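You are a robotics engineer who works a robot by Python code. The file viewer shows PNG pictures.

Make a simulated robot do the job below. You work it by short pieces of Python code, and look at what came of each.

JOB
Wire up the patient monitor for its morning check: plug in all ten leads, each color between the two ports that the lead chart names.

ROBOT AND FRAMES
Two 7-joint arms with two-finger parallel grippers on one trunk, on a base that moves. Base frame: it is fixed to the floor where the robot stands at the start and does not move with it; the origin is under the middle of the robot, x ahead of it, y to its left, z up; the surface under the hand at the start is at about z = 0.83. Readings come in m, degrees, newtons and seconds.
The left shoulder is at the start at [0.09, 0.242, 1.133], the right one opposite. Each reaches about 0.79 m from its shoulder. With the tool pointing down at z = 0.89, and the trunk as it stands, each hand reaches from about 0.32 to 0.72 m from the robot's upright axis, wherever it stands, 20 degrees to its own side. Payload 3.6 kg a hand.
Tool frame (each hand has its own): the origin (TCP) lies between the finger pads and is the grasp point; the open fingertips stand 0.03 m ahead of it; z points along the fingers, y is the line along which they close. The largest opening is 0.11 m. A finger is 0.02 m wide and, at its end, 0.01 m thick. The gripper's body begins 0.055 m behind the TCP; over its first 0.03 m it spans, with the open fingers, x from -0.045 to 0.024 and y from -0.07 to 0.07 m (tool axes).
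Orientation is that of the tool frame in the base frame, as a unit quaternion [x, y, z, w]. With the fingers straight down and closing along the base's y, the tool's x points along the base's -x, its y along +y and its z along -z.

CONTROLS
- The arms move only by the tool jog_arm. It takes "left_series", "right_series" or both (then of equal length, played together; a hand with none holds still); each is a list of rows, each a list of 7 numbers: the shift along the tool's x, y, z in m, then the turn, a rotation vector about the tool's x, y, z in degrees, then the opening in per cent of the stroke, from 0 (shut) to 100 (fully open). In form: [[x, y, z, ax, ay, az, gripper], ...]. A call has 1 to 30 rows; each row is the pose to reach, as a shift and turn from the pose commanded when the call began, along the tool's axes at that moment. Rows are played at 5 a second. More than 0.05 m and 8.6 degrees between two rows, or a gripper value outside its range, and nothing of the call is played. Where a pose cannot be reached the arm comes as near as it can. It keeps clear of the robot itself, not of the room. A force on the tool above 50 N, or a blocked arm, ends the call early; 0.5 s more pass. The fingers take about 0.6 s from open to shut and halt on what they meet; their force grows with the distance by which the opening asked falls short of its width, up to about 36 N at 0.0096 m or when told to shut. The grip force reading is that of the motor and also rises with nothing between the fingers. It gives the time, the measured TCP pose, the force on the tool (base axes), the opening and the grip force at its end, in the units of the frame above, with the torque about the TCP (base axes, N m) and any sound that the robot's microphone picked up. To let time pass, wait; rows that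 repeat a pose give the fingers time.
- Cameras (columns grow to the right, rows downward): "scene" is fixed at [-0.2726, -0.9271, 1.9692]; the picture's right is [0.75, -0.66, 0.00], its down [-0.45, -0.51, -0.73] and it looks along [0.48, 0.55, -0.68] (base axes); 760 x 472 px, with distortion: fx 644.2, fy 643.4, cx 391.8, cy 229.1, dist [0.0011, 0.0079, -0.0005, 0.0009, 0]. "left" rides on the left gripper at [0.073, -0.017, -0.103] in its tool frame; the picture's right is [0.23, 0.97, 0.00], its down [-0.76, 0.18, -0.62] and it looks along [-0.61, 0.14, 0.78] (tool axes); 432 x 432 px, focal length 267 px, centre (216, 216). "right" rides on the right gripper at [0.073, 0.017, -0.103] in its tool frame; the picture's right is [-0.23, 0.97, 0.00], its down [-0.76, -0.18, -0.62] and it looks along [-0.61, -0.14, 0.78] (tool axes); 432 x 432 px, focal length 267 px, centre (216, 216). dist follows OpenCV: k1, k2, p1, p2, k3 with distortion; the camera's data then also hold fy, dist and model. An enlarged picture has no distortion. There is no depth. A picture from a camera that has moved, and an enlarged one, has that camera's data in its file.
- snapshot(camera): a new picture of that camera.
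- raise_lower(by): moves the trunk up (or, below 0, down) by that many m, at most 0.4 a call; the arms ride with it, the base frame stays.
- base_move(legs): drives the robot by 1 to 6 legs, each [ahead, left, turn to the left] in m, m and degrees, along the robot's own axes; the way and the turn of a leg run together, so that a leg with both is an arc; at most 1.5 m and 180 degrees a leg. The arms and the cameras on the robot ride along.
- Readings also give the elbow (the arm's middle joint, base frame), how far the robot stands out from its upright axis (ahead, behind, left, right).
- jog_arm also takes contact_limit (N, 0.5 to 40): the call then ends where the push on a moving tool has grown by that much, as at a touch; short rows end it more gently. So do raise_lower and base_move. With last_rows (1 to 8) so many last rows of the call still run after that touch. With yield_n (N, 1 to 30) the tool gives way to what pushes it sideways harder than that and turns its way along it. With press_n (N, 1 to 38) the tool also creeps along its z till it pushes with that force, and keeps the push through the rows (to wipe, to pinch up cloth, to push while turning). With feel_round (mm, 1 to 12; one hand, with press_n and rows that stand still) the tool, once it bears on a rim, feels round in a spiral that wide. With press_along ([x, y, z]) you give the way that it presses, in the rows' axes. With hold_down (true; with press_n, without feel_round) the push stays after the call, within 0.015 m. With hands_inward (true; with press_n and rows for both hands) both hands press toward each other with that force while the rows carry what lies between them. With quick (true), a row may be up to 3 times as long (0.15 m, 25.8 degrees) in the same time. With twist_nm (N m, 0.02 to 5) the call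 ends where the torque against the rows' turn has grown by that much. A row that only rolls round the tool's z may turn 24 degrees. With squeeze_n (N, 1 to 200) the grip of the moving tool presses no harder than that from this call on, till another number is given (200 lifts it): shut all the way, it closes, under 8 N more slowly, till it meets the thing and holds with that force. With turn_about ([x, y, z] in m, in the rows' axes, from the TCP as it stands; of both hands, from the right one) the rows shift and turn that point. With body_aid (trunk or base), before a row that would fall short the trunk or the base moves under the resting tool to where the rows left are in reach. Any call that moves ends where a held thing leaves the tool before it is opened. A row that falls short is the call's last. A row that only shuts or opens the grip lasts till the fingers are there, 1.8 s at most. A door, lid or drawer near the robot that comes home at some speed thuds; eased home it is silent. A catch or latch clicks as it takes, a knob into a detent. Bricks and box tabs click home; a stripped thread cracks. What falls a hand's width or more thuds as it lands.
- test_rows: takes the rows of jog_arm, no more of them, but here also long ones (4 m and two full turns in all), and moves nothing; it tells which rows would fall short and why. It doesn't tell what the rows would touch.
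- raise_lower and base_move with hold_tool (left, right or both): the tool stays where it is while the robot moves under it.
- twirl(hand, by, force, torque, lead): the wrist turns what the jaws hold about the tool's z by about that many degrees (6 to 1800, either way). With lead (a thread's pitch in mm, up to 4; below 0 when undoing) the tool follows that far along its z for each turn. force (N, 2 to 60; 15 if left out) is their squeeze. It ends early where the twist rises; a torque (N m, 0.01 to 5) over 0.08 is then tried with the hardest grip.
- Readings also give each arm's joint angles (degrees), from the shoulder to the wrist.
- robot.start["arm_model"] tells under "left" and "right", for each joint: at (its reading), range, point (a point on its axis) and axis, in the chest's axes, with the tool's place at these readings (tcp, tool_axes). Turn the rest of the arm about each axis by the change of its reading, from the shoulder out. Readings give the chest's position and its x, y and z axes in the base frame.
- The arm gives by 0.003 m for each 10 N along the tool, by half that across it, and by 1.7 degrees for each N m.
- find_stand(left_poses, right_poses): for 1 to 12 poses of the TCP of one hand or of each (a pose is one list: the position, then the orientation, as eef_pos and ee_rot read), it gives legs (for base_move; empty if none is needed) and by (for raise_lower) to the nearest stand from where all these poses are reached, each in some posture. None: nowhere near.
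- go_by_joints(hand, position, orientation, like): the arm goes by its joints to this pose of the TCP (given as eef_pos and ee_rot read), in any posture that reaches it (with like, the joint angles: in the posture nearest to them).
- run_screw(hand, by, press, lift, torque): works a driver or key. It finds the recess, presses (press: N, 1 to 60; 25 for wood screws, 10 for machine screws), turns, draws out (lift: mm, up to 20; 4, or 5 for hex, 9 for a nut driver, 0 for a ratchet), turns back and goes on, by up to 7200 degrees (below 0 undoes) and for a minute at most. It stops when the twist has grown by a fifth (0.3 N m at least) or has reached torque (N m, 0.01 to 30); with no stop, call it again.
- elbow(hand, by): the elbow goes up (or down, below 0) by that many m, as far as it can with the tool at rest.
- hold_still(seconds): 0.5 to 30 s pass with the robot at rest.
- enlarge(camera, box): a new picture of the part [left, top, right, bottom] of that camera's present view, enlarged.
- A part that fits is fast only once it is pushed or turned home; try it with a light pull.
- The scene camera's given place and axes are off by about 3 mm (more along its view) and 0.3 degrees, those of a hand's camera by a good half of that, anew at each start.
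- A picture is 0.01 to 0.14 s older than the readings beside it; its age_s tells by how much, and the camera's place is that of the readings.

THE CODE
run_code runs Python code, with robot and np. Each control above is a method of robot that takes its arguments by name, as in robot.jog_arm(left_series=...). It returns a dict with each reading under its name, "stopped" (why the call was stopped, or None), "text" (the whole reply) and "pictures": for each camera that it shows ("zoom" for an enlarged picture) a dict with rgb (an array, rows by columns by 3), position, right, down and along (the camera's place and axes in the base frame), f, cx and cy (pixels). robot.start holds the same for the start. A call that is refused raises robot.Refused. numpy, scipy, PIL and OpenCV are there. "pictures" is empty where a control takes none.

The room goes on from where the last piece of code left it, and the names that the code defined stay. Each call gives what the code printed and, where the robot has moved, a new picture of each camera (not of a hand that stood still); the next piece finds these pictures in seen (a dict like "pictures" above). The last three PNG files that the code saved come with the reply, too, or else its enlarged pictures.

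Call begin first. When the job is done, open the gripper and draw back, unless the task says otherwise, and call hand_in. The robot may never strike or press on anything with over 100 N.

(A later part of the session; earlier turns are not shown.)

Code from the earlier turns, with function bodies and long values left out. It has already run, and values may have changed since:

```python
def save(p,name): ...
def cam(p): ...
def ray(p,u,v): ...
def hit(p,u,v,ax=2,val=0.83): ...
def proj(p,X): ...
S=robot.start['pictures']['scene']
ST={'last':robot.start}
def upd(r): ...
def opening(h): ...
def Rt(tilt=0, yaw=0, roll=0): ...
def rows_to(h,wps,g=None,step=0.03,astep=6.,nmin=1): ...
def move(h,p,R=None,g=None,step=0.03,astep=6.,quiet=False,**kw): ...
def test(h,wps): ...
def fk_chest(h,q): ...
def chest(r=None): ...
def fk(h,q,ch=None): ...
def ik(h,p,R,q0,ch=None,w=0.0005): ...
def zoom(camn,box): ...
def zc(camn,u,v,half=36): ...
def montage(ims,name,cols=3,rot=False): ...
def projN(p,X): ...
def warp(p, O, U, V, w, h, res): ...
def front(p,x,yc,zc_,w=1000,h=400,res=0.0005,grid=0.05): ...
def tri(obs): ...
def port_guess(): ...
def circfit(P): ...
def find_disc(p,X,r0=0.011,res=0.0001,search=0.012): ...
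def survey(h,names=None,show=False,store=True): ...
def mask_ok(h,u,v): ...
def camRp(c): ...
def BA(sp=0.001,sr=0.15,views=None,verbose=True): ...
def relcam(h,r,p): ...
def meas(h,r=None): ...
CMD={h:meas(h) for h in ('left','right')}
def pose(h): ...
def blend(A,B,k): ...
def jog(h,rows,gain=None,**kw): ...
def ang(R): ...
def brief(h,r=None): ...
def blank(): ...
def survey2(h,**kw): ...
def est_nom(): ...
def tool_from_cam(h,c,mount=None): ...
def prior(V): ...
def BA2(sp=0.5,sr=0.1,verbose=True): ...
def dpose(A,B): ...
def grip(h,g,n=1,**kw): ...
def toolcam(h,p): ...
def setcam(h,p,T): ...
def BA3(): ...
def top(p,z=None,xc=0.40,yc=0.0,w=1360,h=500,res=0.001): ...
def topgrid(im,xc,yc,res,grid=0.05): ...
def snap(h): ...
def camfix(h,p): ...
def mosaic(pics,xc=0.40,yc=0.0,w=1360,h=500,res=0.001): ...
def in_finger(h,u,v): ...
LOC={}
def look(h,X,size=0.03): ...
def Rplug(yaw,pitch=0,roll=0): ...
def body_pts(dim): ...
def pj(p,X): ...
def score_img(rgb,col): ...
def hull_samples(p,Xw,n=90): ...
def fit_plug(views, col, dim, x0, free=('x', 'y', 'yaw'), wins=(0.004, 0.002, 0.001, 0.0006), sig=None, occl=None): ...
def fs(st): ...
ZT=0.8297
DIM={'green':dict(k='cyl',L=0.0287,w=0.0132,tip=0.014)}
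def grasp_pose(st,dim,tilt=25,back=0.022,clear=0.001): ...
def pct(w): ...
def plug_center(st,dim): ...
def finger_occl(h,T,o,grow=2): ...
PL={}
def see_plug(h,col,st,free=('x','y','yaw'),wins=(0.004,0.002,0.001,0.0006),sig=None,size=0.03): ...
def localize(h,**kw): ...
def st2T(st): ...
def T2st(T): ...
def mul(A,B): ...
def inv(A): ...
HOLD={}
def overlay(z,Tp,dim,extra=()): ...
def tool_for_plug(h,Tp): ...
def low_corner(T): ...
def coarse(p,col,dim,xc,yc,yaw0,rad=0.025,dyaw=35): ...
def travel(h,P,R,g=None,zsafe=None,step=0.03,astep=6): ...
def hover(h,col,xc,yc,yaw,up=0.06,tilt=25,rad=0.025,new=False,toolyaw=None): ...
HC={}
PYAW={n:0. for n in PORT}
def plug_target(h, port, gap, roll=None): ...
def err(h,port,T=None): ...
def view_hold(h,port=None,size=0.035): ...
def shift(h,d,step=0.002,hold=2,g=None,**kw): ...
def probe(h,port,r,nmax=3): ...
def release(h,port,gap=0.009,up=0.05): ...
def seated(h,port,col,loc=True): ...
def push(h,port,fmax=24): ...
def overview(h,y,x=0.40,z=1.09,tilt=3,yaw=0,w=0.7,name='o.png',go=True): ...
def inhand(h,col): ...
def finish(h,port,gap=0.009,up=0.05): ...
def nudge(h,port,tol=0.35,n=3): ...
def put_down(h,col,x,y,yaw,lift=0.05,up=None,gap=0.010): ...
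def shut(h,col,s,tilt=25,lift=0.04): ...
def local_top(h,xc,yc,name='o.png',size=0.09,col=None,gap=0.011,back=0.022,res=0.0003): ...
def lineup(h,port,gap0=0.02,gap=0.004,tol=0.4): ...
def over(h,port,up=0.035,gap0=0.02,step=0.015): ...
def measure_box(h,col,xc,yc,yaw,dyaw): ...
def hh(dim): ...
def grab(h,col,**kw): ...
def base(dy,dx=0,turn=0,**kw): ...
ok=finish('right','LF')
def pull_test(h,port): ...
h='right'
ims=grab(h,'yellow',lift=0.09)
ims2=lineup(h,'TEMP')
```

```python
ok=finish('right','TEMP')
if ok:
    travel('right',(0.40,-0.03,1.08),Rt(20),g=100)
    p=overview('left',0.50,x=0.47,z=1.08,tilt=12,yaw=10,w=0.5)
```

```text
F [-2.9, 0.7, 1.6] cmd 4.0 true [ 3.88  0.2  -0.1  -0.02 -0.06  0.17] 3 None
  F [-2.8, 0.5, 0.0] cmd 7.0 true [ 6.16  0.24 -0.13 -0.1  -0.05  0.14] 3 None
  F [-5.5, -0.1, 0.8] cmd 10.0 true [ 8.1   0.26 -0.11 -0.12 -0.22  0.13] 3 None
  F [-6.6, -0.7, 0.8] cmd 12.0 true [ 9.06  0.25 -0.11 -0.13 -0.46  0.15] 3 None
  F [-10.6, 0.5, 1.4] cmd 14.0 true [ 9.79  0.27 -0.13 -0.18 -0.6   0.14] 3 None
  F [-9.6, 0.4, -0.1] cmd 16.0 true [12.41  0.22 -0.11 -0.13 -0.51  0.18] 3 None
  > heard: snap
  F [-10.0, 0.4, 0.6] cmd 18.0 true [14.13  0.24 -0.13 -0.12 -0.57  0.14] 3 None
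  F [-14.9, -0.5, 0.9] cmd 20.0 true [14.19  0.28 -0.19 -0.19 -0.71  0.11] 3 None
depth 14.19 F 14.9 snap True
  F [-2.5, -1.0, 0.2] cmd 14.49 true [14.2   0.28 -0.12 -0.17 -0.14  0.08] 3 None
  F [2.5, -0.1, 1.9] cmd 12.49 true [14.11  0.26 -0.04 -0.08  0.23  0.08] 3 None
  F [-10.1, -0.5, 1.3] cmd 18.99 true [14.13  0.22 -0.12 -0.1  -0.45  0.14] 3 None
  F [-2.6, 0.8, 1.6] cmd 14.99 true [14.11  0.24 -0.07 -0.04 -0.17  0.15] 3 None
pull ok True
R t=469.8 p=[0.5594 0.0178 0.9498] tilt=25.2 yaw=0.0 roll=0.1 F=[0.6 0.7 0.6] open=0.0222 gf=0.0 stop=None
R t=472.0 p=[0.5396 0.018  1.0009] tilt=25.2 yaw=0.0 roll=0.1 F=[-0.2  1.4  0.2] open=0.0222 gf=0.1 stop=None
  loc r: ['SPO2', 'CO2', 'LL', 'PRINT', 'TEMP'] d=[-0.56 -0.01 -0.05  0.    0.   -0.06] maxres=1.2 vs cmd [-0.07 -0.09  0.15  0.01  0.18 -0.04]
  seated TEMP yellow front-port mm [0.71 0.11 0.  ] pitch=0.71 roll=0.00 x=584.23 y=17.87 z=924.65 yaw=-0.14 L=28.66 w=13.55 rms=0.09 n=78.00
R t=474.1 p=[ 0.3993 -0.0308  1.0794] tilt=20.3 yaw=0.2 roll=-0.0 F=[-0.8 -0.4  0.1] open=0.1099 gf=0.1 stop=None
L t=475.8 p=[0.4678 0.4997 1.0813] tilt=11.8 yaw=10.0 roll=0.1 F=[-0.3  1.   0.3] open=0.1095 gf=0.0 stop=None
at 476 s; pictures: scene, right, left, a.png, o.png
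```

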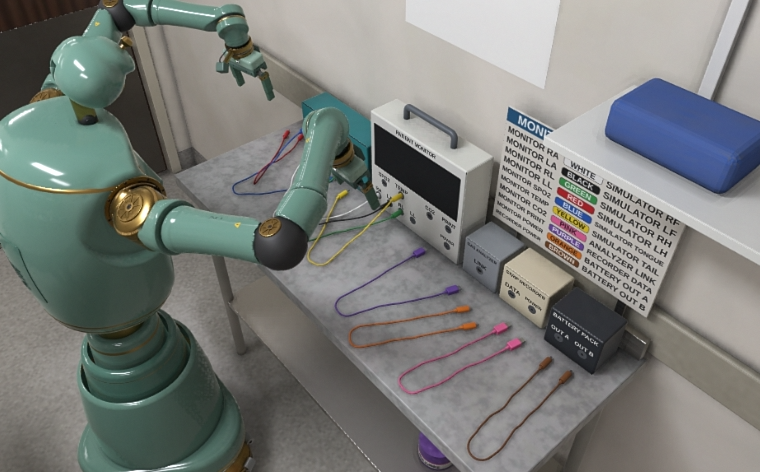

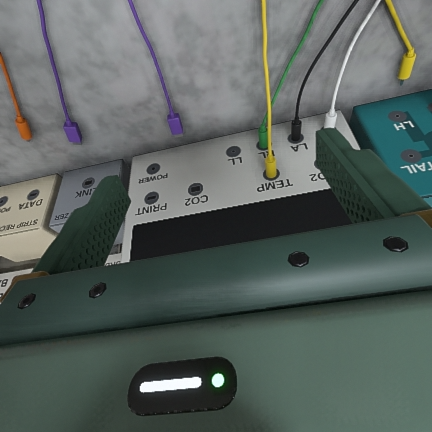

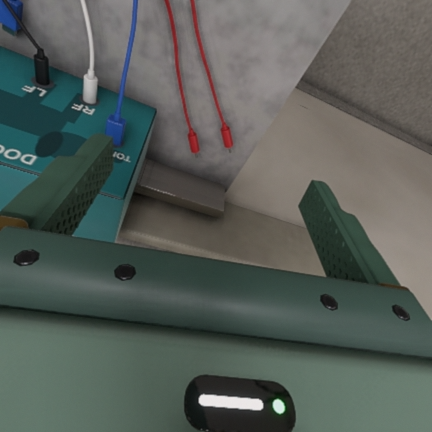

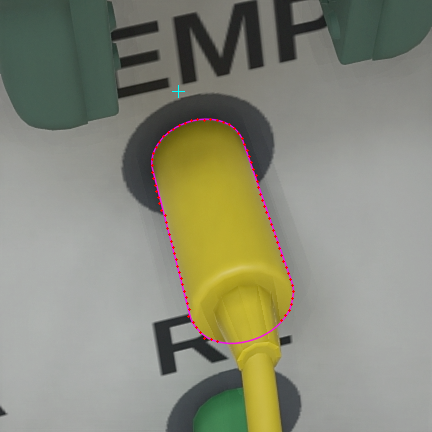

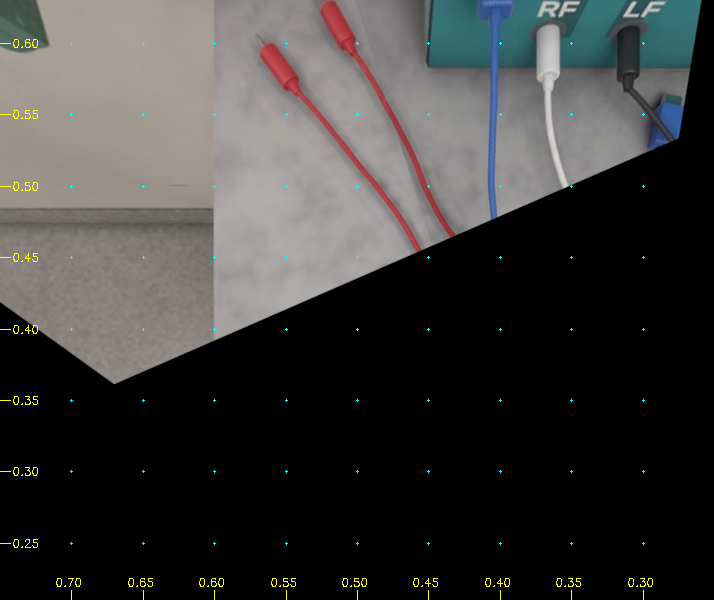

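```python
h='left'
DIM['red']=dict(k='cyl',L=0.0287,w=0.0133,tip=0.014)
travel(h,(0.52,0.54,1.0),Rt(25,20))
s,im=hover(h,'red',0.582,0.555,33,rad=0.015,up=0.065,toolyaw=30)
local_top(h,0.585,0.53,col='red',size=0.08)
z=look(h,(0.61,0.513,0.836),0.04); sRr=coarse(z,'red',DIM['red'],0.61,0.513,28,0.015); sRr,im2,_=see_plug(h,'red',sRr)
montage([im,im2],'a.png',rot=True)
```

```text
L t=477.6 p=[0.5216 0.5398 1.0003] tilt=24.9 yaw=20.0 roll=-0.3 F=[ 0.4 -0.2 -0.1] open=0.1095 gf=0.0 stop=None
L t=478.6 p=[0.5732 0.551  0.9269] tilt=24.8 yaw=30.3 roll=0.1 F=[ 0.5  0.6 -1.3] open=0.0261 gf=0.1 stop=None
  loc l: [] d=[0. 0. 0. 0. 0. 0.] maxres=0.0 vs cmd [ 0.61  0.69 -0.52 -0.03  0.16  0.1 ]
  plug red pitch=0.00 roll=0.00 x=593.23 y=561.80 z=836.35 yaw=36.03 L=28.70 w=13.30 rms=0.04 n=79.00
  plug red pitch=0.00 roll=0.00 x=623.07 y=519.84 z=836.35 yaw=29.37 L=28.70 w=13.30 rms=0.06 n=80.00
at 479 s; pictures: scene, left, o.png, a.png
```

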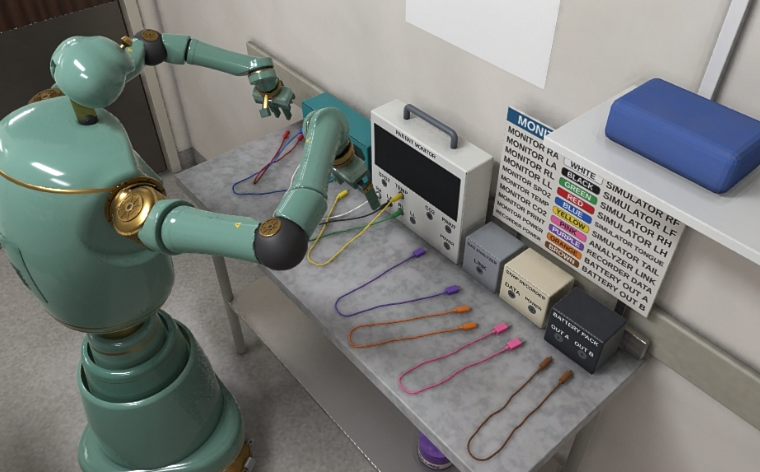

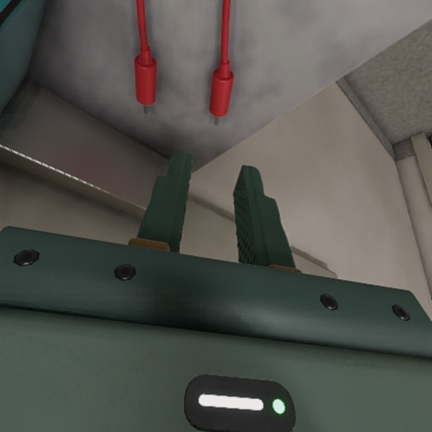

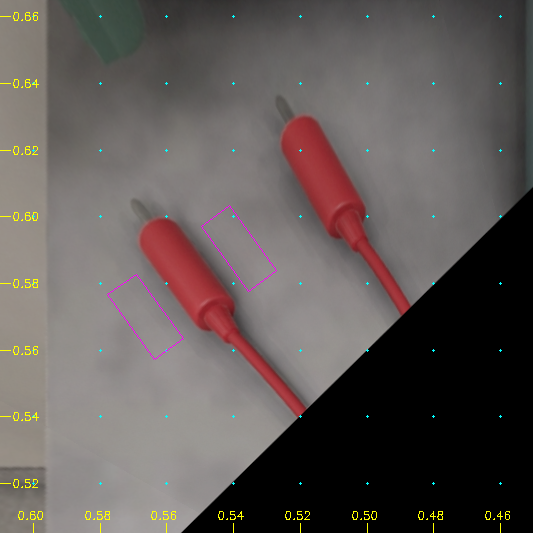

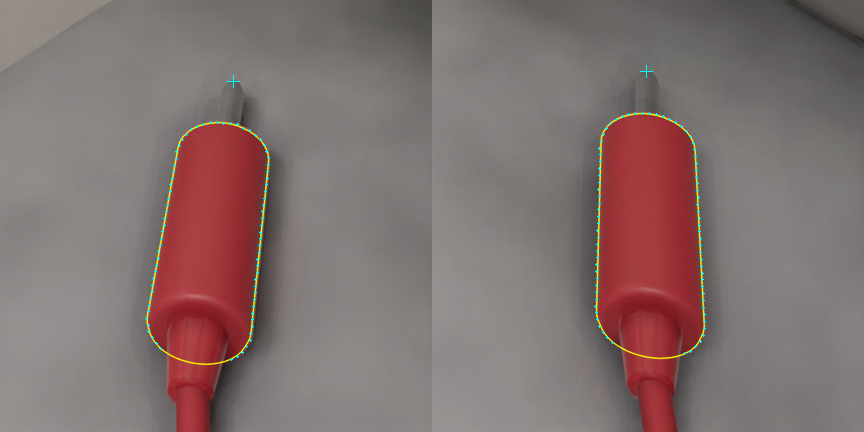

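```python
ims=grab(h,'red',lift=0.02)
sRl,im=put_down(h,'red',0.535,0.532,18,lift=0.06); ims.append(im)
montage(ims,'a.png',rot=True)
local_top(h,0.565,0.52,size=0.09)
```

```text
L t=481.7 p=[0.5727 0.547  0.8621] tilt=25.0 yaw=35.9 roll=0.0 F=[-1.1  0.5  0.1] open=0.0245 gf=0.1 stop=None
  loc l: [] d=[0. 0. 0. 0. 0. 0.] maxres=0.0 vs cmd [ 0.84  0.12 -0.5   0.   -0.06 -0.11]
  plug red pitch=0.00 roll=0.00 x=593.21 y=562.44 z=836.57 yaw=36.18 L=28.70 w=13.30 rms=0.05 n=78.00
  before shut x=25.97 y=0.54 z=-25.44 yaw=0.15 pitch=-0.00 roll=-0.00
L t=483.1 p=[0.5725 0.5475 0.8624] tilt=24.9 yaw=36.0 roll=0.1 F=[ 0.  -0.4 -0.4] open=0.0124 gf=36.1 stop=None
L t=483.9 p=[0.5727 0.5473 0.8807] tilt=25.0 yaw=35.8 roll=-0.1 F=[-0.2  0.6 -0.2] open=0.0124 gf=36.8 stop=None
  loc l: [] d=[0. 0. 0. 0. 0. 0.] maxres=0.0 vs cmd [ 0.56 -0.02 -1.6  -0.   -0.   -0.06]
  in hand pitch=0.09 roll=0.00 x=25.53 y=0.35 z=-25.35 yaw=0.28 L=28.70 w=13.30 rms=0.05 n=31.00
L t=485.8 p=[0.5114 0.5233 0.8819] tilt=25.0 yaw=17.8 roll=0.1 F=[-0.4 -0.4  0.1] open=0.0124 gf=36.1 stop=None
  loc l: [] d=[0. 0. 0. 0. 0. 0.] maxres=0.0 vs cmd [ 1.04 -0.77  0.7  -0.02 -0.17  0.01]
L t=488.1 p=[0.5105 0.5237 0.8609] tilt=25.1 yaw=17.9 roll=-0.1 F=[ 0.8 -0.2  0.6] open=0.0124 gf=36.3 stop=None
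L t=490.6 p=[0.5102 0.5238 0.9217] tilt=25.1 yaw=17.9 roll=-0.1 F=[ 0.1 -0.5 -0.5] open=0.0233 gf=0.0 stop=None
  loc l: [] d=[0. 0. 0. 0. 0. 0.] maxres=0.0 vs cmd [ 0.59  0.23 -0.6  -0.02 -0.11 -0.04]
  plug red pitch=0.00 roll=0.00 x=537.71 y=528.95 z=836.35 yaw=8.76 L=28.70 w=13.30 rms=0.14 n=10.00
at 491 s; pictures: scene, left, a.png, o.png
```

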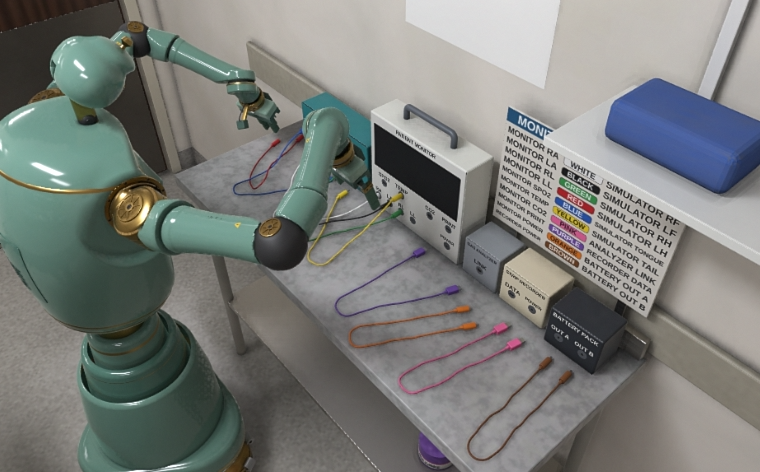

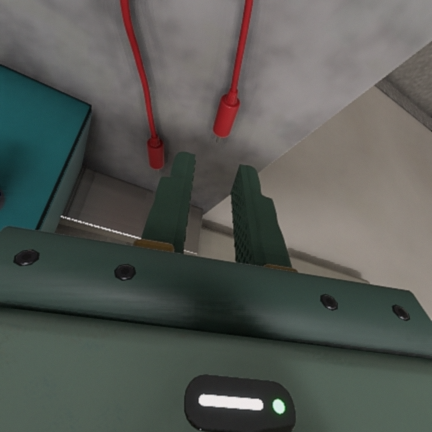

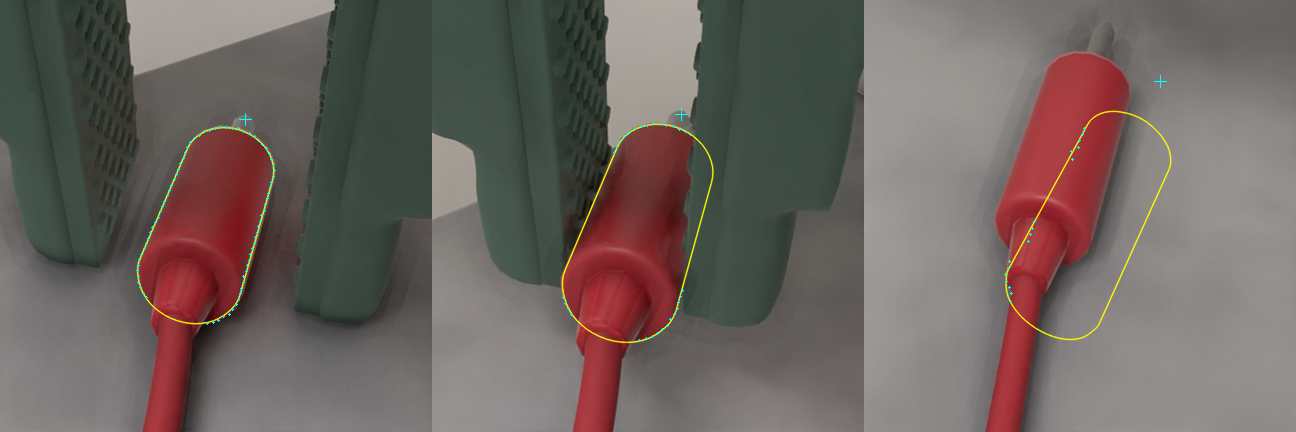

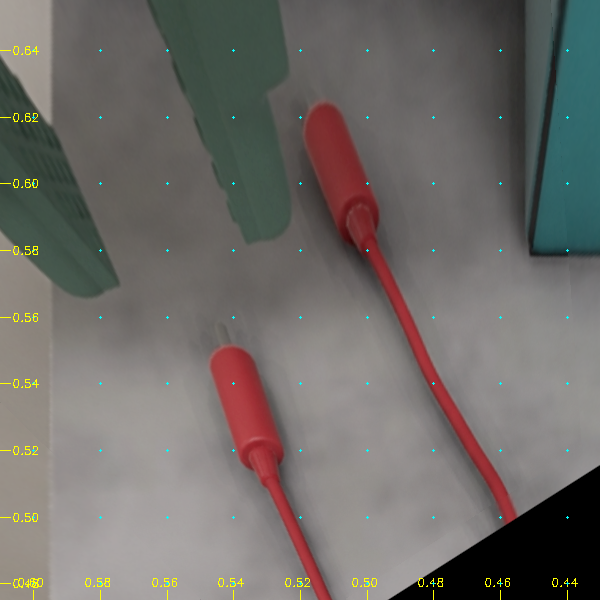

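```python
travel(h,(0.585,0.548,0.93),Rt(25,15),g=96); localize(h)
z=look(h,(0.60,0.508,0.836),0.04); sRr=coarse(z,'red',DIM['red'],0.60,0.508,25,0.02); sRr,im2,_=see_plug(h,'red',sRr)
def body_outline(P,R):
    return np.array([(x,y,z) for z in (-0.055,-0.085) for x in (-0.045,0.024) for y in (-0.07,0.07)])@R.T+P
s_=dict(sRr); yw=18; lat=Rplug(yw)[:,1]
mid=plug_center(sRr,DIM['red']); fr=mid+Rplug(yw)[:,0]*0.0125+lat*0.038
s_.update(x=fr[0],y=fr[1],yaw=yw); P,R=grasp_pose(s_,DIM['red'],25,0.022,0.0015)
print(P); print(body_outline(P,R))
montage([im2],'a.png',rot=True)
```

```text
L t=492.1 p=[0.5844 0.5493 0.9302] tilt=25.1 yaw=15.3 roll=0.0 F=[-0.8 -1.3 -0.4] open=0.1055 gf=0.1 stop=None
  loc l: [] d=[0. 0. 0. 0. 0. 0.] maxres=0.0 vs cmd [-0.13  1.23  0.54 -0.04 -0.16  0.22]
  plug red pitch=0.00 roll=0.00 x=614.49 y=512.29 z=836.35 yaw=21.18 L=28.70 w=13.30 rms=0.05 n=81.00
[0.5788 0.5399 0.8626]
[[0.6171 0.4788 0.9315]
 [0.5738 0.6119 0.9315]
 [0.5576 0.4594 0.9023]
 [0.5143 0.5926 0.9023]
 [0.605  0.4748 0.9587]
 [0.5618 0.608  0.9587]
 [0.5455 0.4555 0.9295]
 [0.5023 0.5887 0.9295]]
at 493 s; pictures: scene, left, a.png
```

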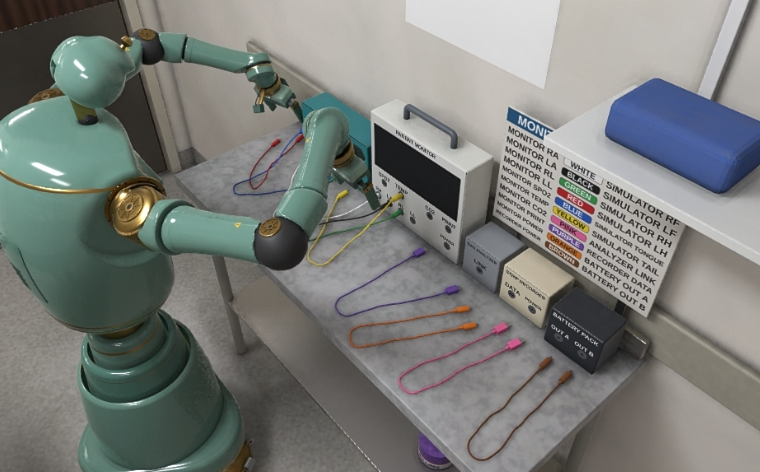

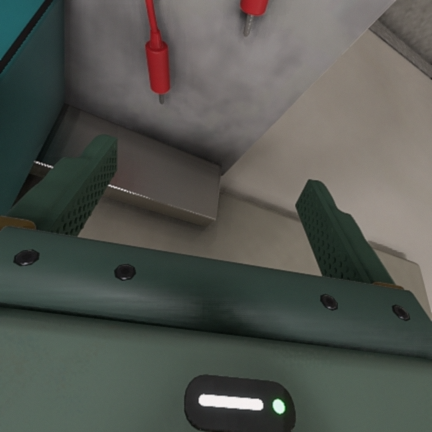

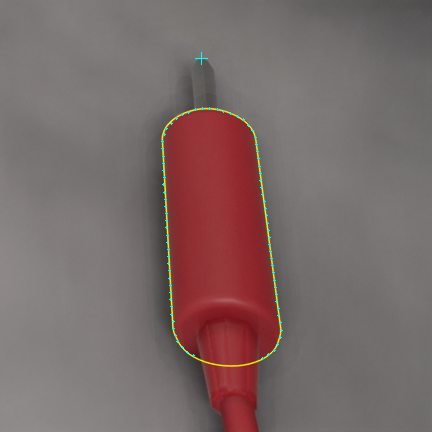

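```python
move(h,P+[0,0,0.04],R,g=94,quiet=True,gain=0)
r=move(h,P,R,step=0.008,gain=0,contact_limit=5)
if not r['stopped']:
    r=jog(h,[[0,0,0,0,0,0,float(g)] for g in np.linspace(90,22,18)],gain=0); brief(h)
    localize(h); s=coarse(look(h,(mid+lat*0.032),0.04),'red',DIM['red'],*(mid+lat*0.032)[:2],yw,0.02); s,im,_=see_plug(h,'red',s)
    montage([im],'a.png',rot=True)
    print(fs(T2st(mul((np.zeros(3),Rt(25)),mul(inv(CMD[h]),st2T(s))))))
```

```text
L t=495.4 p=[0.5787 0.5398 0.8617] tilt=25.1 yaw=18.0 roll=-0.1 F=[-0.6  0.3  0.1] open=0.1034 gf=0.1 stop=None
L t=500.3 p=[0.5791 0.5398 0.8611] tilt=25.1 yaw=18.0 roll=-0.1 F=[ 0.9 -0.4 -0.2] open=0.0243 gf=0.1 stop=None
  loc l: [] d=[0. 0. 0. 0. 0. 0.] maxres=0.0 vs cmd [ 0.77  0.72 -1.48 -0.07 -0.14 -0.04]
  plug red pitch=0.00 roll=0.00 x=591.99 y=545.20 z=836.35 yaw=32.40 L=28.70 w=13.30 rms=0.11 n=78.00
x=14.21 y=0.94 z=-26.27 yaw=14.40 pitch=-0.00 roll=0.00
at 501 s; pictures: scene, left, a.png
```

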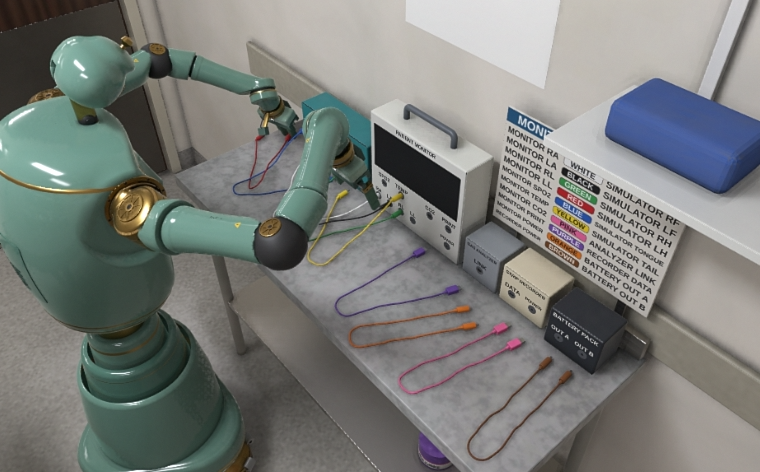

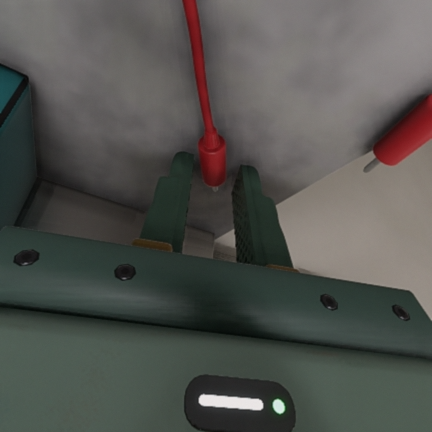

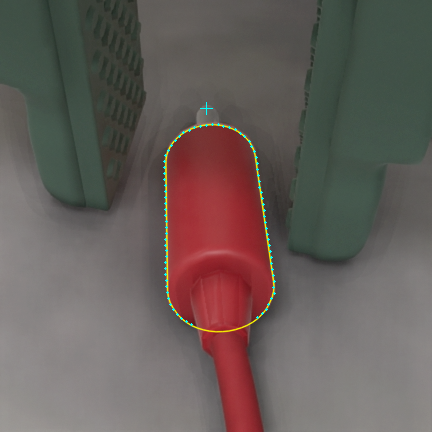

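```python
sRr=s
pc=LOC[h]['pic']; a=hit(pc,390,152,2,ZT+0.0066); b=hit(pc,430,112,2,ZT+0.0066); print(a,b)
z=zoom('scene',[225,110,325,200]); z2=zc(h,380,140,52)
montage([z],'a.png'); montage([z2],'b.png',rot=True)
```

```text
[0.5248 0.5997 0.8363] [0.504  0.5899 0.8363]
at 501 s; pictures: a.png, b.png
```

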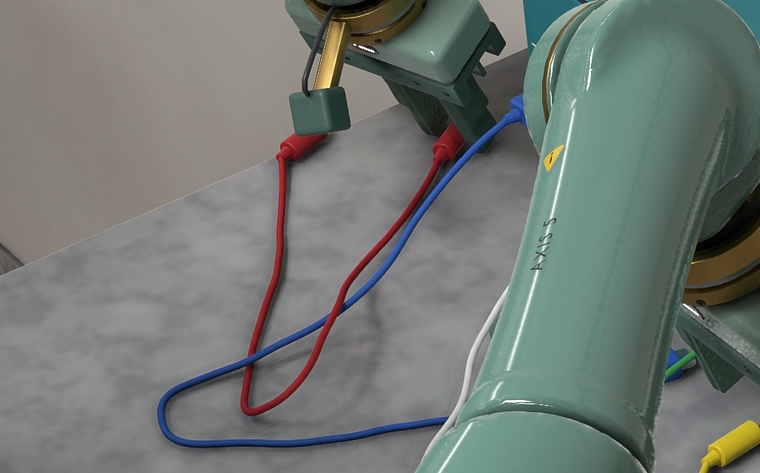

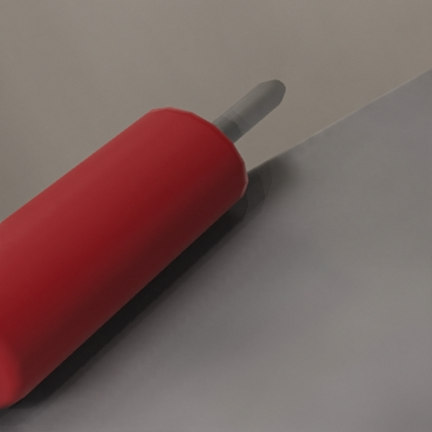

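```python
r=jog(h,[[0,0,0,0,0,0,float(g)] for g in (26,30,34,38)],gain=0)
move(h,CMD[h][0]+[0,0,0.055],CMD[h][1],step=0.008)
P,R=grasp_pose(dict(x=0.526,y=0.600,yaw=24),DIM['red']); print(test(h,[(P+[0,0,0.055],R),(P,R)]))
s,im=hover(h,'red',0.513,0.593,24,rad=0.02,up=0.055)
local_top(h,0.53,0.57,col='red',size=0.08)
montage([im],'a.png',rot=True)
```

```text
L t=503.8 p=[0.5803 0.5396 0.917 ] tilt=25.0 yaw=17.9 roll=-0.1 F=[-0.3  0.   0.1] open=0.0423 gf=0.1 stop=None
every row is in reach
L t=505.1 p=[0.5023 0.5873 0.9175] tilt=25.2 yaw=23.9 roll=0.1 F=[-0.3  0.   1.5] open=0.0261 gf=0.1 stop=None
  loc l: [] d=[0. 0. 0. 0. 0. 0.] maxres=0.0 vs cmd [ 0.1  -0.43  0.33  0.24 -0.05 -0.08]
  plug red pitch=0.00 roll=0.00 x=527.01 y=598.83 z=836.35 yaw=18.20 L=28.70 w=13.30 rms=0.09 n=80.00
at 506 s; pictures: scene, left, o.png, a.png
```

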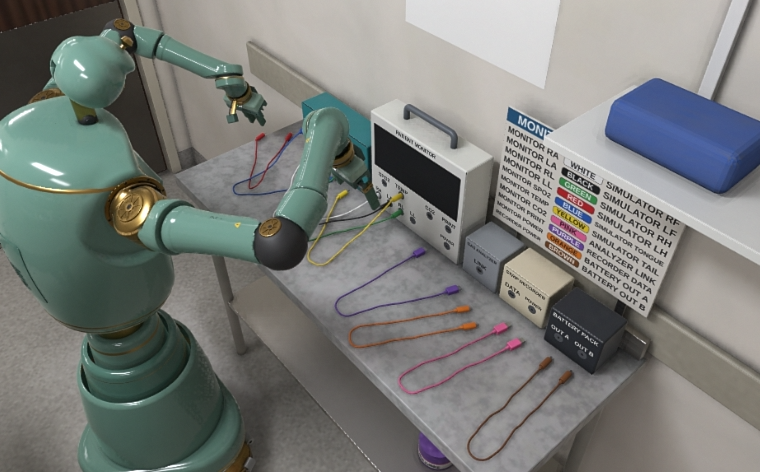

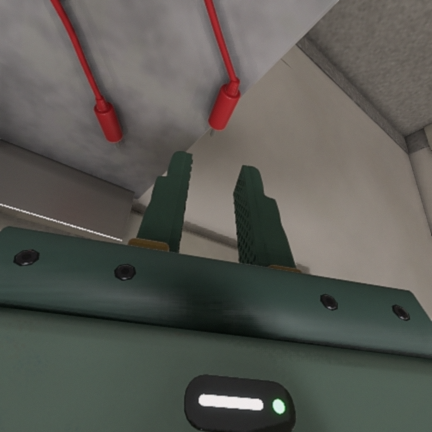

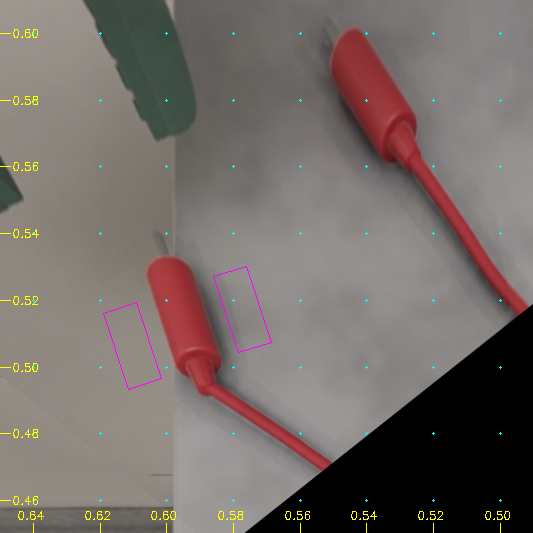

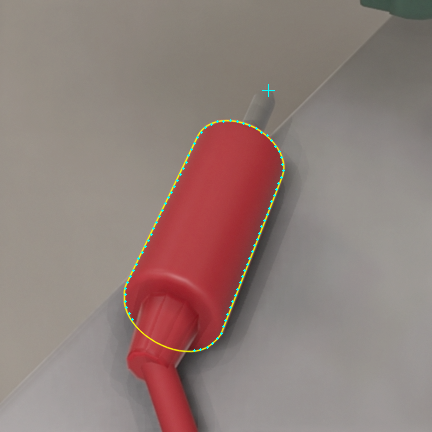

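```python
PL[h]['y']-=0.0
ims=grab(h,'red',gap=0.010,lift=0.02)
sRl,im=put_down(h,'red',0.47,0.552,62,lift=0.06); ims.append(im)
montage(ims,'a.png',rot=True)
travel(h,(0.47,0.53,1.0),Rt(20,25))
p=overview('left',0.48,x=0.41,z=1.08,tilt=3,yaw=10,w=0.5)
```

```text
L t=508.1 p=[0.5026 0.5907 0.8612] tilt=25.2 yaw=18.3 roll=0.2 F=[0.6 0.4 0. ] open=0.0235 gf=0.0 stop=None
  loc l: [] d=[0. 0. 0. 0. 0. 0.] maxres=0.0 vs cmd [ 0.61  0.06 -1.15  0.11 -0.07  0.  ]
  plug red pitch=0.00 roll=0.00 x=527.81 y=598.73 z=836.39 yaw=18.04 L=28.70 w=13.30 rms=0.06 n=78.00
  before shut x=26.34 y=-0.35 z=-25.63 yaw=-0.16 pitch=-0.00 roll=0.00
L t=509.6 p=[0.504  0.5922 0.8617] tilt=25.2 yaw=18.3 roll=0.2 F=[-0.1  0.7 -0.3] open=0.0121 gf=36.0 stop=None
L t=510.4 p=[0.5026 0.5907 0.8809] tilt=25.2 yaw=18.3 roll=0.2 F=[ 0.5 -0.2 -0.8] open=0.0121 gf=35.9 stop=None
  loc l: [] d=[0. 0. 0. 0. 0. 0.] maxres=0.0 vs cmd [ 0.03  0.74 -1.26  0.15 -0.12  0.05]
  in hand pitch=-0.06 roll=0.00 x=26.35 y=0.34 z=-25.62 yaw=0.07 L=28.70 w=13.30 rms=0.02 n=29.00
L t=513.6 p=[0.458  0.5286 0.8811] tilt=25.2 yaw=62.1 roll=-0.0 F=[0.2 0.7 0.1] open=0.0121 gf=36.3 stop=None
  loc l: [] d=[0. 0. 0. 0. 0. 0.] maxres=0.0 vs cmd [ 0.36  0.17 -0.41 -0.02 -0.11 -0.19]
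L t=515.8 p=[0.459  0.5287 0.8636] tilt=25.1 yaw=61.9 roll=-0.1 F=[ 0.4  0.1 -0.7] open=0.0121 gf=36.2 stop=None
L t=518.5 p=[0.4586 0.5291 0.9221] tilt=25.1 yaw=61.9 roll=-0.1 F=[-0.2  0.4  0.4] open=0.0231 gf=0.1 stop=None
  loc l: [] d=[0. 0. 0. 0. 0. 0.] maxres=0.0 vs cmd [ 1.24  0.09 -0.98  0.11 -0.09 -0.13]
numpy/_core/fromnumeric.py:3860: RuntimeWarning: Mean of empty slice.
  return _methods._mean(a, axis=axis, dtype=dtype,
numpy/_core/_methods.py:144: RuntimeWarning: invalid value encountered in scalar divide
  ret = ret.dtype.type(ret / rcount)
  plug red pitch=0.00 roll=0.00 x=470.00 y=552.00 z=836.35 yaw=62.07 L=28.70 w=13.30 rms=nan n=0.00
L t=522.5 p=[0.4696 0.5298 0.9997] tilt=19.7 yaw=25.2 roll=0.1 F=[ 1.   0.1 -0.5] open=0.0231 gf=0.1 stop=None
L t=523.8 p=[0.411  0.4815 1.0806] tilt=3.1 yaw=9.9 roll=-0.3 F=[0.4 0.5 0.5] open=0.1100 gf=0.0 stop=None
at 524 s; pictures: scene, left, a.png, o.png
```

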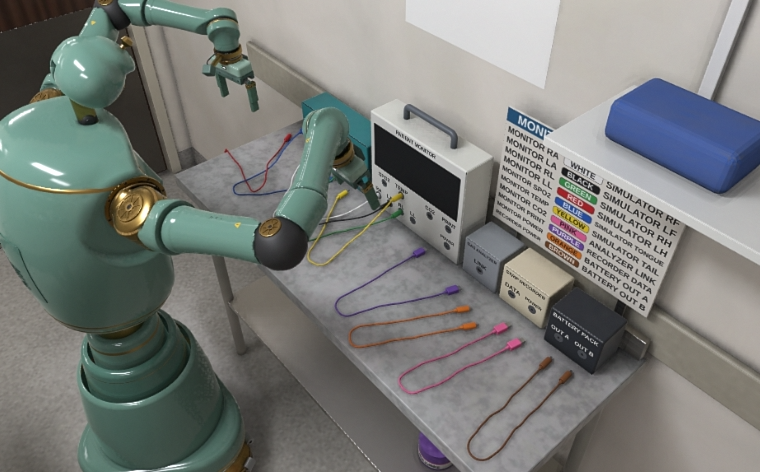

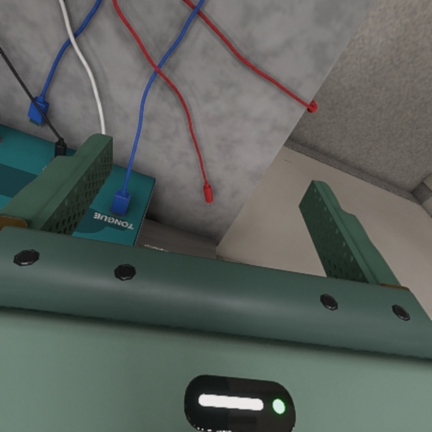

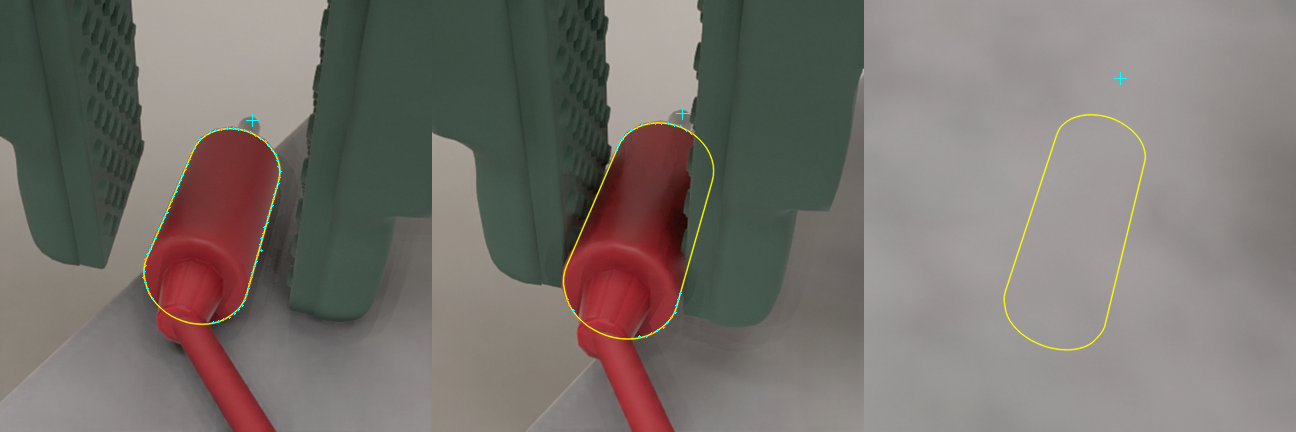

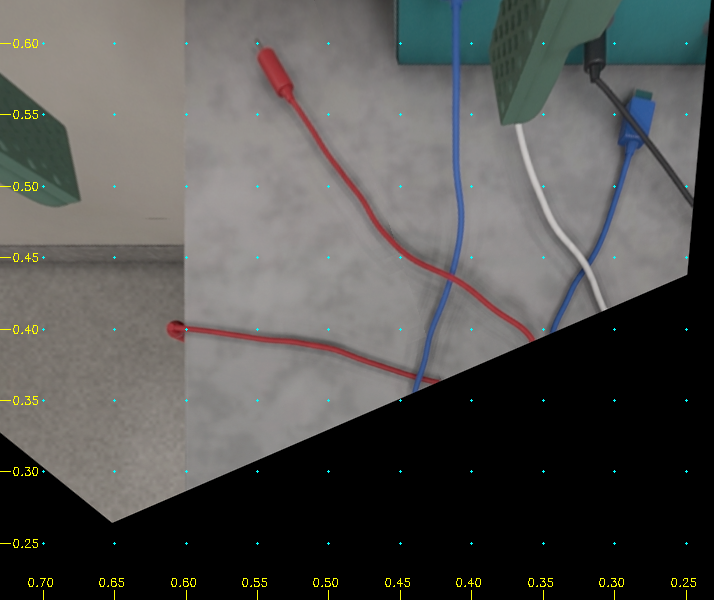

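```python
print('floor points',hit(S,165,172,2,0),hit(S,195,150,2,0),hit(S,0,243,2,0))
z=zc('left',305,105,36); z2=zoom('scene',[195,120,275,180])
montage([z],'a.png',rot=True); montage([z2],'b.png')
for tl in (-30,-50,-65):
    for yw in (90,70):
        print(tl,yw,test('left',[((0.41,0.62,1.02),Rt(0,yw)),((0.40,0.68,0.88),Rt(tl,yw)),((0.40,0.63,0.83),Rt(tl,yw))]))
```

```text
floor points [ 0.5562  1.732  -0.    ] [0.7599 1.8011 0.    ] [-0.2259  1.74   -0.    ]
-30 90 every row is in reach
-30 70 every row is in reach
-50 90 every row is in reach
-50 70 every row is in reach
-65 90 every row is in reach
-65 70 every row is in reach
at 524 s; pictures: scene, a.png, b.png
```

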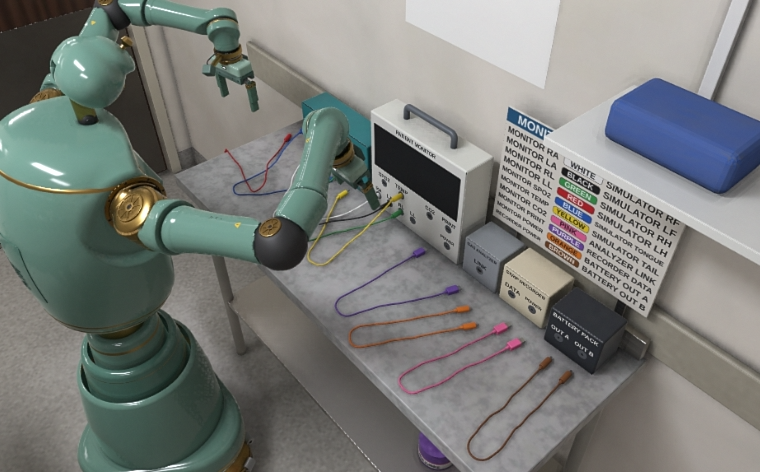

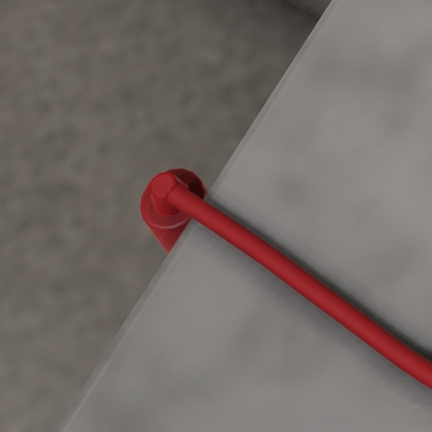

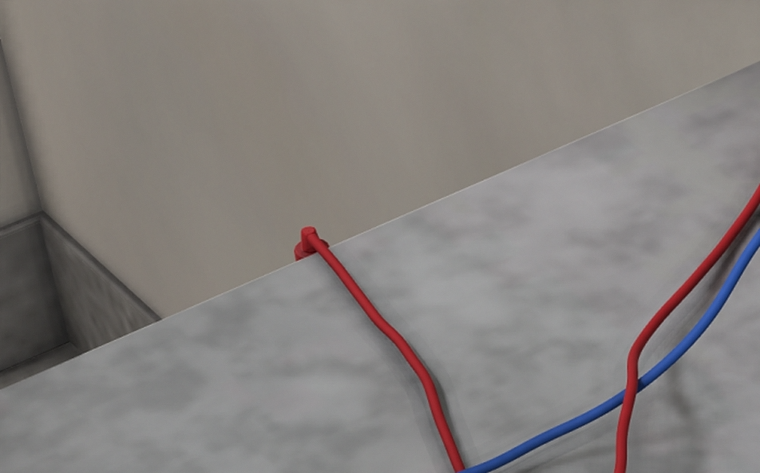

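```python
h='left'
travel(h,(0.41,0.62,1.04),Rt(0,90),g=30,astep=5)
travel(h,(0.40,0.69,0.93),Rt(-35,90),astep=4)
localize(h); D1=look(h,(0.40,0.605,0.81),0.035)
travel(h,(0.40,0.685,0.84),Rt(-62,90),astep=4)
localize(h); D2=look(h,(0.40,0.605,0.81),0.035)
montage([D1,D2],'a.png')
print(ST['last']['left_joint angles'],ST['last']['left_elbow'])
```

```text
L t=528.1 p=[0.4116 0.6203 1.0401] tilt=0.2 yaw=90.3 roll=-0.2 F=[-0.6  0.  -0.7] open=0.0336 gf=0.0 stop=None
L t=530.4 p=[0.3997 0.6909 0.9293] tilt=-35.2 yaw=89.7 roll=-0.1 F=[-0.5 -0.7 -0.1] open=0.0336 gf=0.0 stop=None
  loc l: [] d=[0. 0. 0. 0. 0. 0.] maxres=0.0 vs cmd [ 0.1   0.88 -0.41 -0.09  0.03 -0.1 ]
L t=532.7 p=[0.3996 0.6846 0.839 ] tilt=-62.1 yaw=90.3 roll=0.1 F=[ 1.  -0.5 -0.1] open=0.0336 gf=0.0 stop=None
  loc l: [] d=[0. 0. 0. 0. 0. 0.] maxres=0.0 vs cmd [-0.81  0.46 -0.41  0.14  0.19  0.25]
[78.1, 60.2, -99.6, 59.6, -47.0, 91.7, -145.0] [0.1485, 0.8168, 1.0732]
at 533 s; pictures: scene, left, a.png
```

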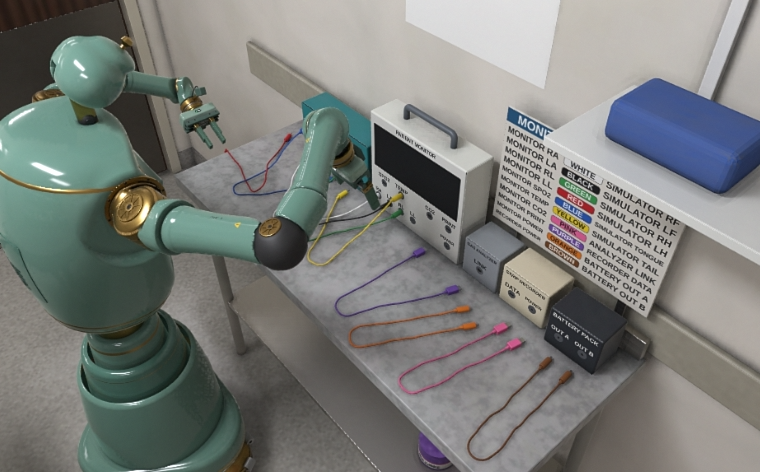

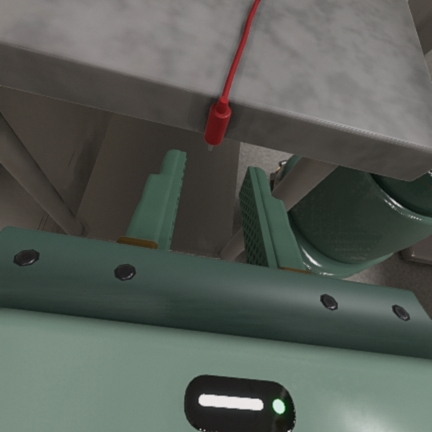

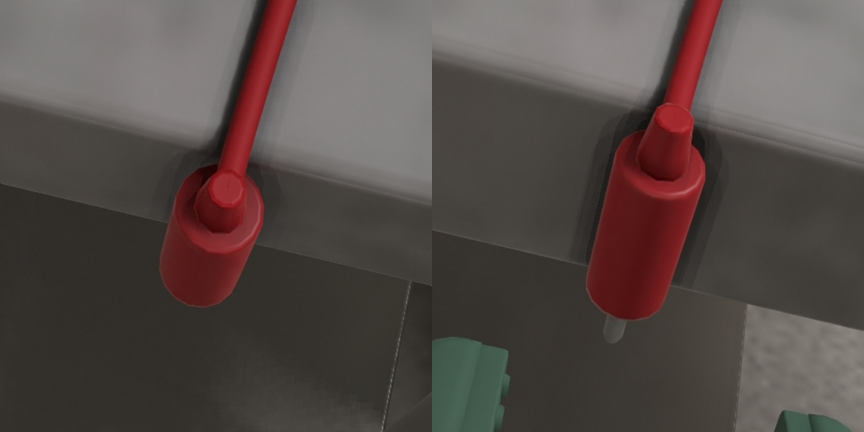

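```python
Wv=(np.array([0.40,0.597,0.80]),np.array([[0,-1,0],[0,0,1],[-1,0,0.]]))  # virtual -> world
def vview(p):
    q=dict(p); q['position']=Wv[1].T@(p['position']-Wv[0])
    for k in ('right','down','along'): q[k]=Wv[1].T@p[k]
    return q
V1,V2=vview(D1),vview(D2)
a,ea=tri([ray(V1,226,188),ray(V2,674-432,120)]); b,eb=tri([ray(V1,198,272),ray(V2,622-432,290)]); print(a,ea,b,eb)
sv,ims=fit_plug([V1,V2],'red',DIM['red'],dict(x=b[0],y=b[1],z=b[2],yaw=0,pitch=0),free=('x','y','z','yaw','pitch'),wins=(0.004,0.003,0.002,0.001,0.0006))
print(fs(sv)); montage(ims,'a.png')
# side face: its upper and lower edge
for (u1,v1),(u2,v2) in (((100,122),(100,71)),):
    pass
print('side face y from top edge',hit(D2,100,72,2,ZT),hit(D2,380,140,2,ZT),hit(D1,60,115,2,ZT))
```

```text
[-0.0327 -0.0005  0.0112] [3.657383715039836e-05, 3.657383715039926e-05] [ 0.0024 -0.0005  0.0132] [0.0004595041707233446, 0.0004595041707233425]
pitch=1.63 roll=0.00 x=3.04 y=-0.16 z=12.28 yaw=-0.11 L=28.70 w=13.30 rms=0.11 n=117.00
side face y from top edge [0.4213 0.6025 0.8297] [0.3793 0.6021 0.8297] [0.4258 0.6026 0.8297]
at 533 s; pictures: a.png
```

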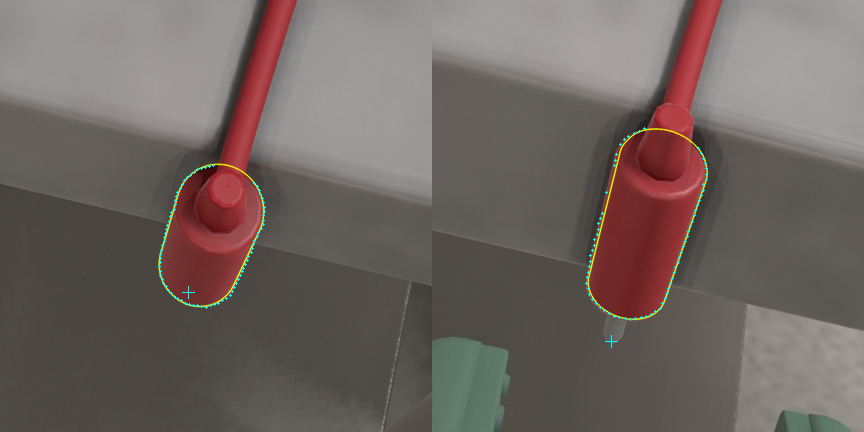

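```python
dim=DIM['red']
def vgrasp(sv,up=0):
    Rv=Rt(25,sv['yaw']); c=np.array([sv['x'],sv['y'],sv['z']-dim['w']/2+0.0012+up])-Rplug(sv['yaw'])[:,0]*0.022
    return mul(Wv,(c-Rv@np.array([0.01,0,0.03]),Rv))
P,R=vgrasp(sv,0.025); travel(h,P,R,g=pct(dim['w']+0.012),step=0.012); localize(h)
V3=vview(look(h,mul(Wv,st2T(sv))[0]+[0,0,0.012],0.03))
sv2,ims=fit_plug([V3],'red',dim,{k:sv[k] for k in ('x','y','z','yaw')},free=('x','y','z','yaw'),sig=dict(z=0.7)); print(fs(sv2))
P,R=vgrasp(sv2); r=move(h,P,R,step=0.006,gain=0,contact_limit=4); localize(h)
V4=vview(look(h,mul(Wv,st2T(sv2))[0]+[0,0,0.012],0.03))
Tv_=mul(inv(Wv),CMD[h])
sv3,im4=fit_plug([V4],'red',dim,{k:sv2[k] for k in ('x','y','z','yaw')},free=('x','y','z','yaw'),wins=(0.002,0.001,0.0006),sig=dict(x=0.3,z=0.5),occl=finger_occl(h,Tv_,opening(h)))
Tv=(np.zeros(3),Rt(25)); sh=T2st(mul(Tv,mul(inv(Tv_),st2T(sv3)))); print('before shut',fs(sh))
montage(ims+im4,'a.png',rot=True)
if abs(sh['y'])<0.0025 and not r['stopped']:
    sh.update(y=0.00025,yaw=0,roll=0); HOLD[h]=mul(inv(Tv),st2T(sh)); HC[h]=dict(col='red',tilt=25)
    grip(h,0,3); brief(h)
```

```text
L t=534.2 p=[0.3982 0.6606 0.8243] tilt=-64.8 yaw=89.8 roll=-0.3 F=[ 0.  -0.4 -0.5] open=0.0253 gf=0.0 stop=None
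  loc l: [] d=[0. 0. 0. 0. 0. 0.] maxres=0.0 vs cmd [-0.34  0.28  0.82  0.1  -0.16 -0.08]
pitch=0.00 roll=0.00 x=-0.01 y=-0.69 z=14.32 yaw=0.49 L=28.70 w=13.30 rms=0.09 n=68.00
L t=536.0 p=[0.4004 0.6368 0.8259] tilt=-64.8 yaw=89.9 roll=0.5 F=[-0.1  0.1  0.2] open=0.0253 gf=0.1 stop=None
  loc l: [] d=[0. 0. 0. 0. 0. 0.] maxres=0.0 vs cmd [ 0.04  0.55 -0.33  0.15  0.02 -0.11]
before shut x=25.64 y=0.31 z=-26.53 yaw=-0.20 pitch=-0.00 roll=-0.00
L t=537.5 p=[0.4003 0.6382 0.8265] tilt=-64.8 yaw=89.8 roll=0.6 F=[-0.8 -0.3  0.2] open=0.0122 gf=36.2 stop=None
at 538 s; pictures: scene, left, a.png
```

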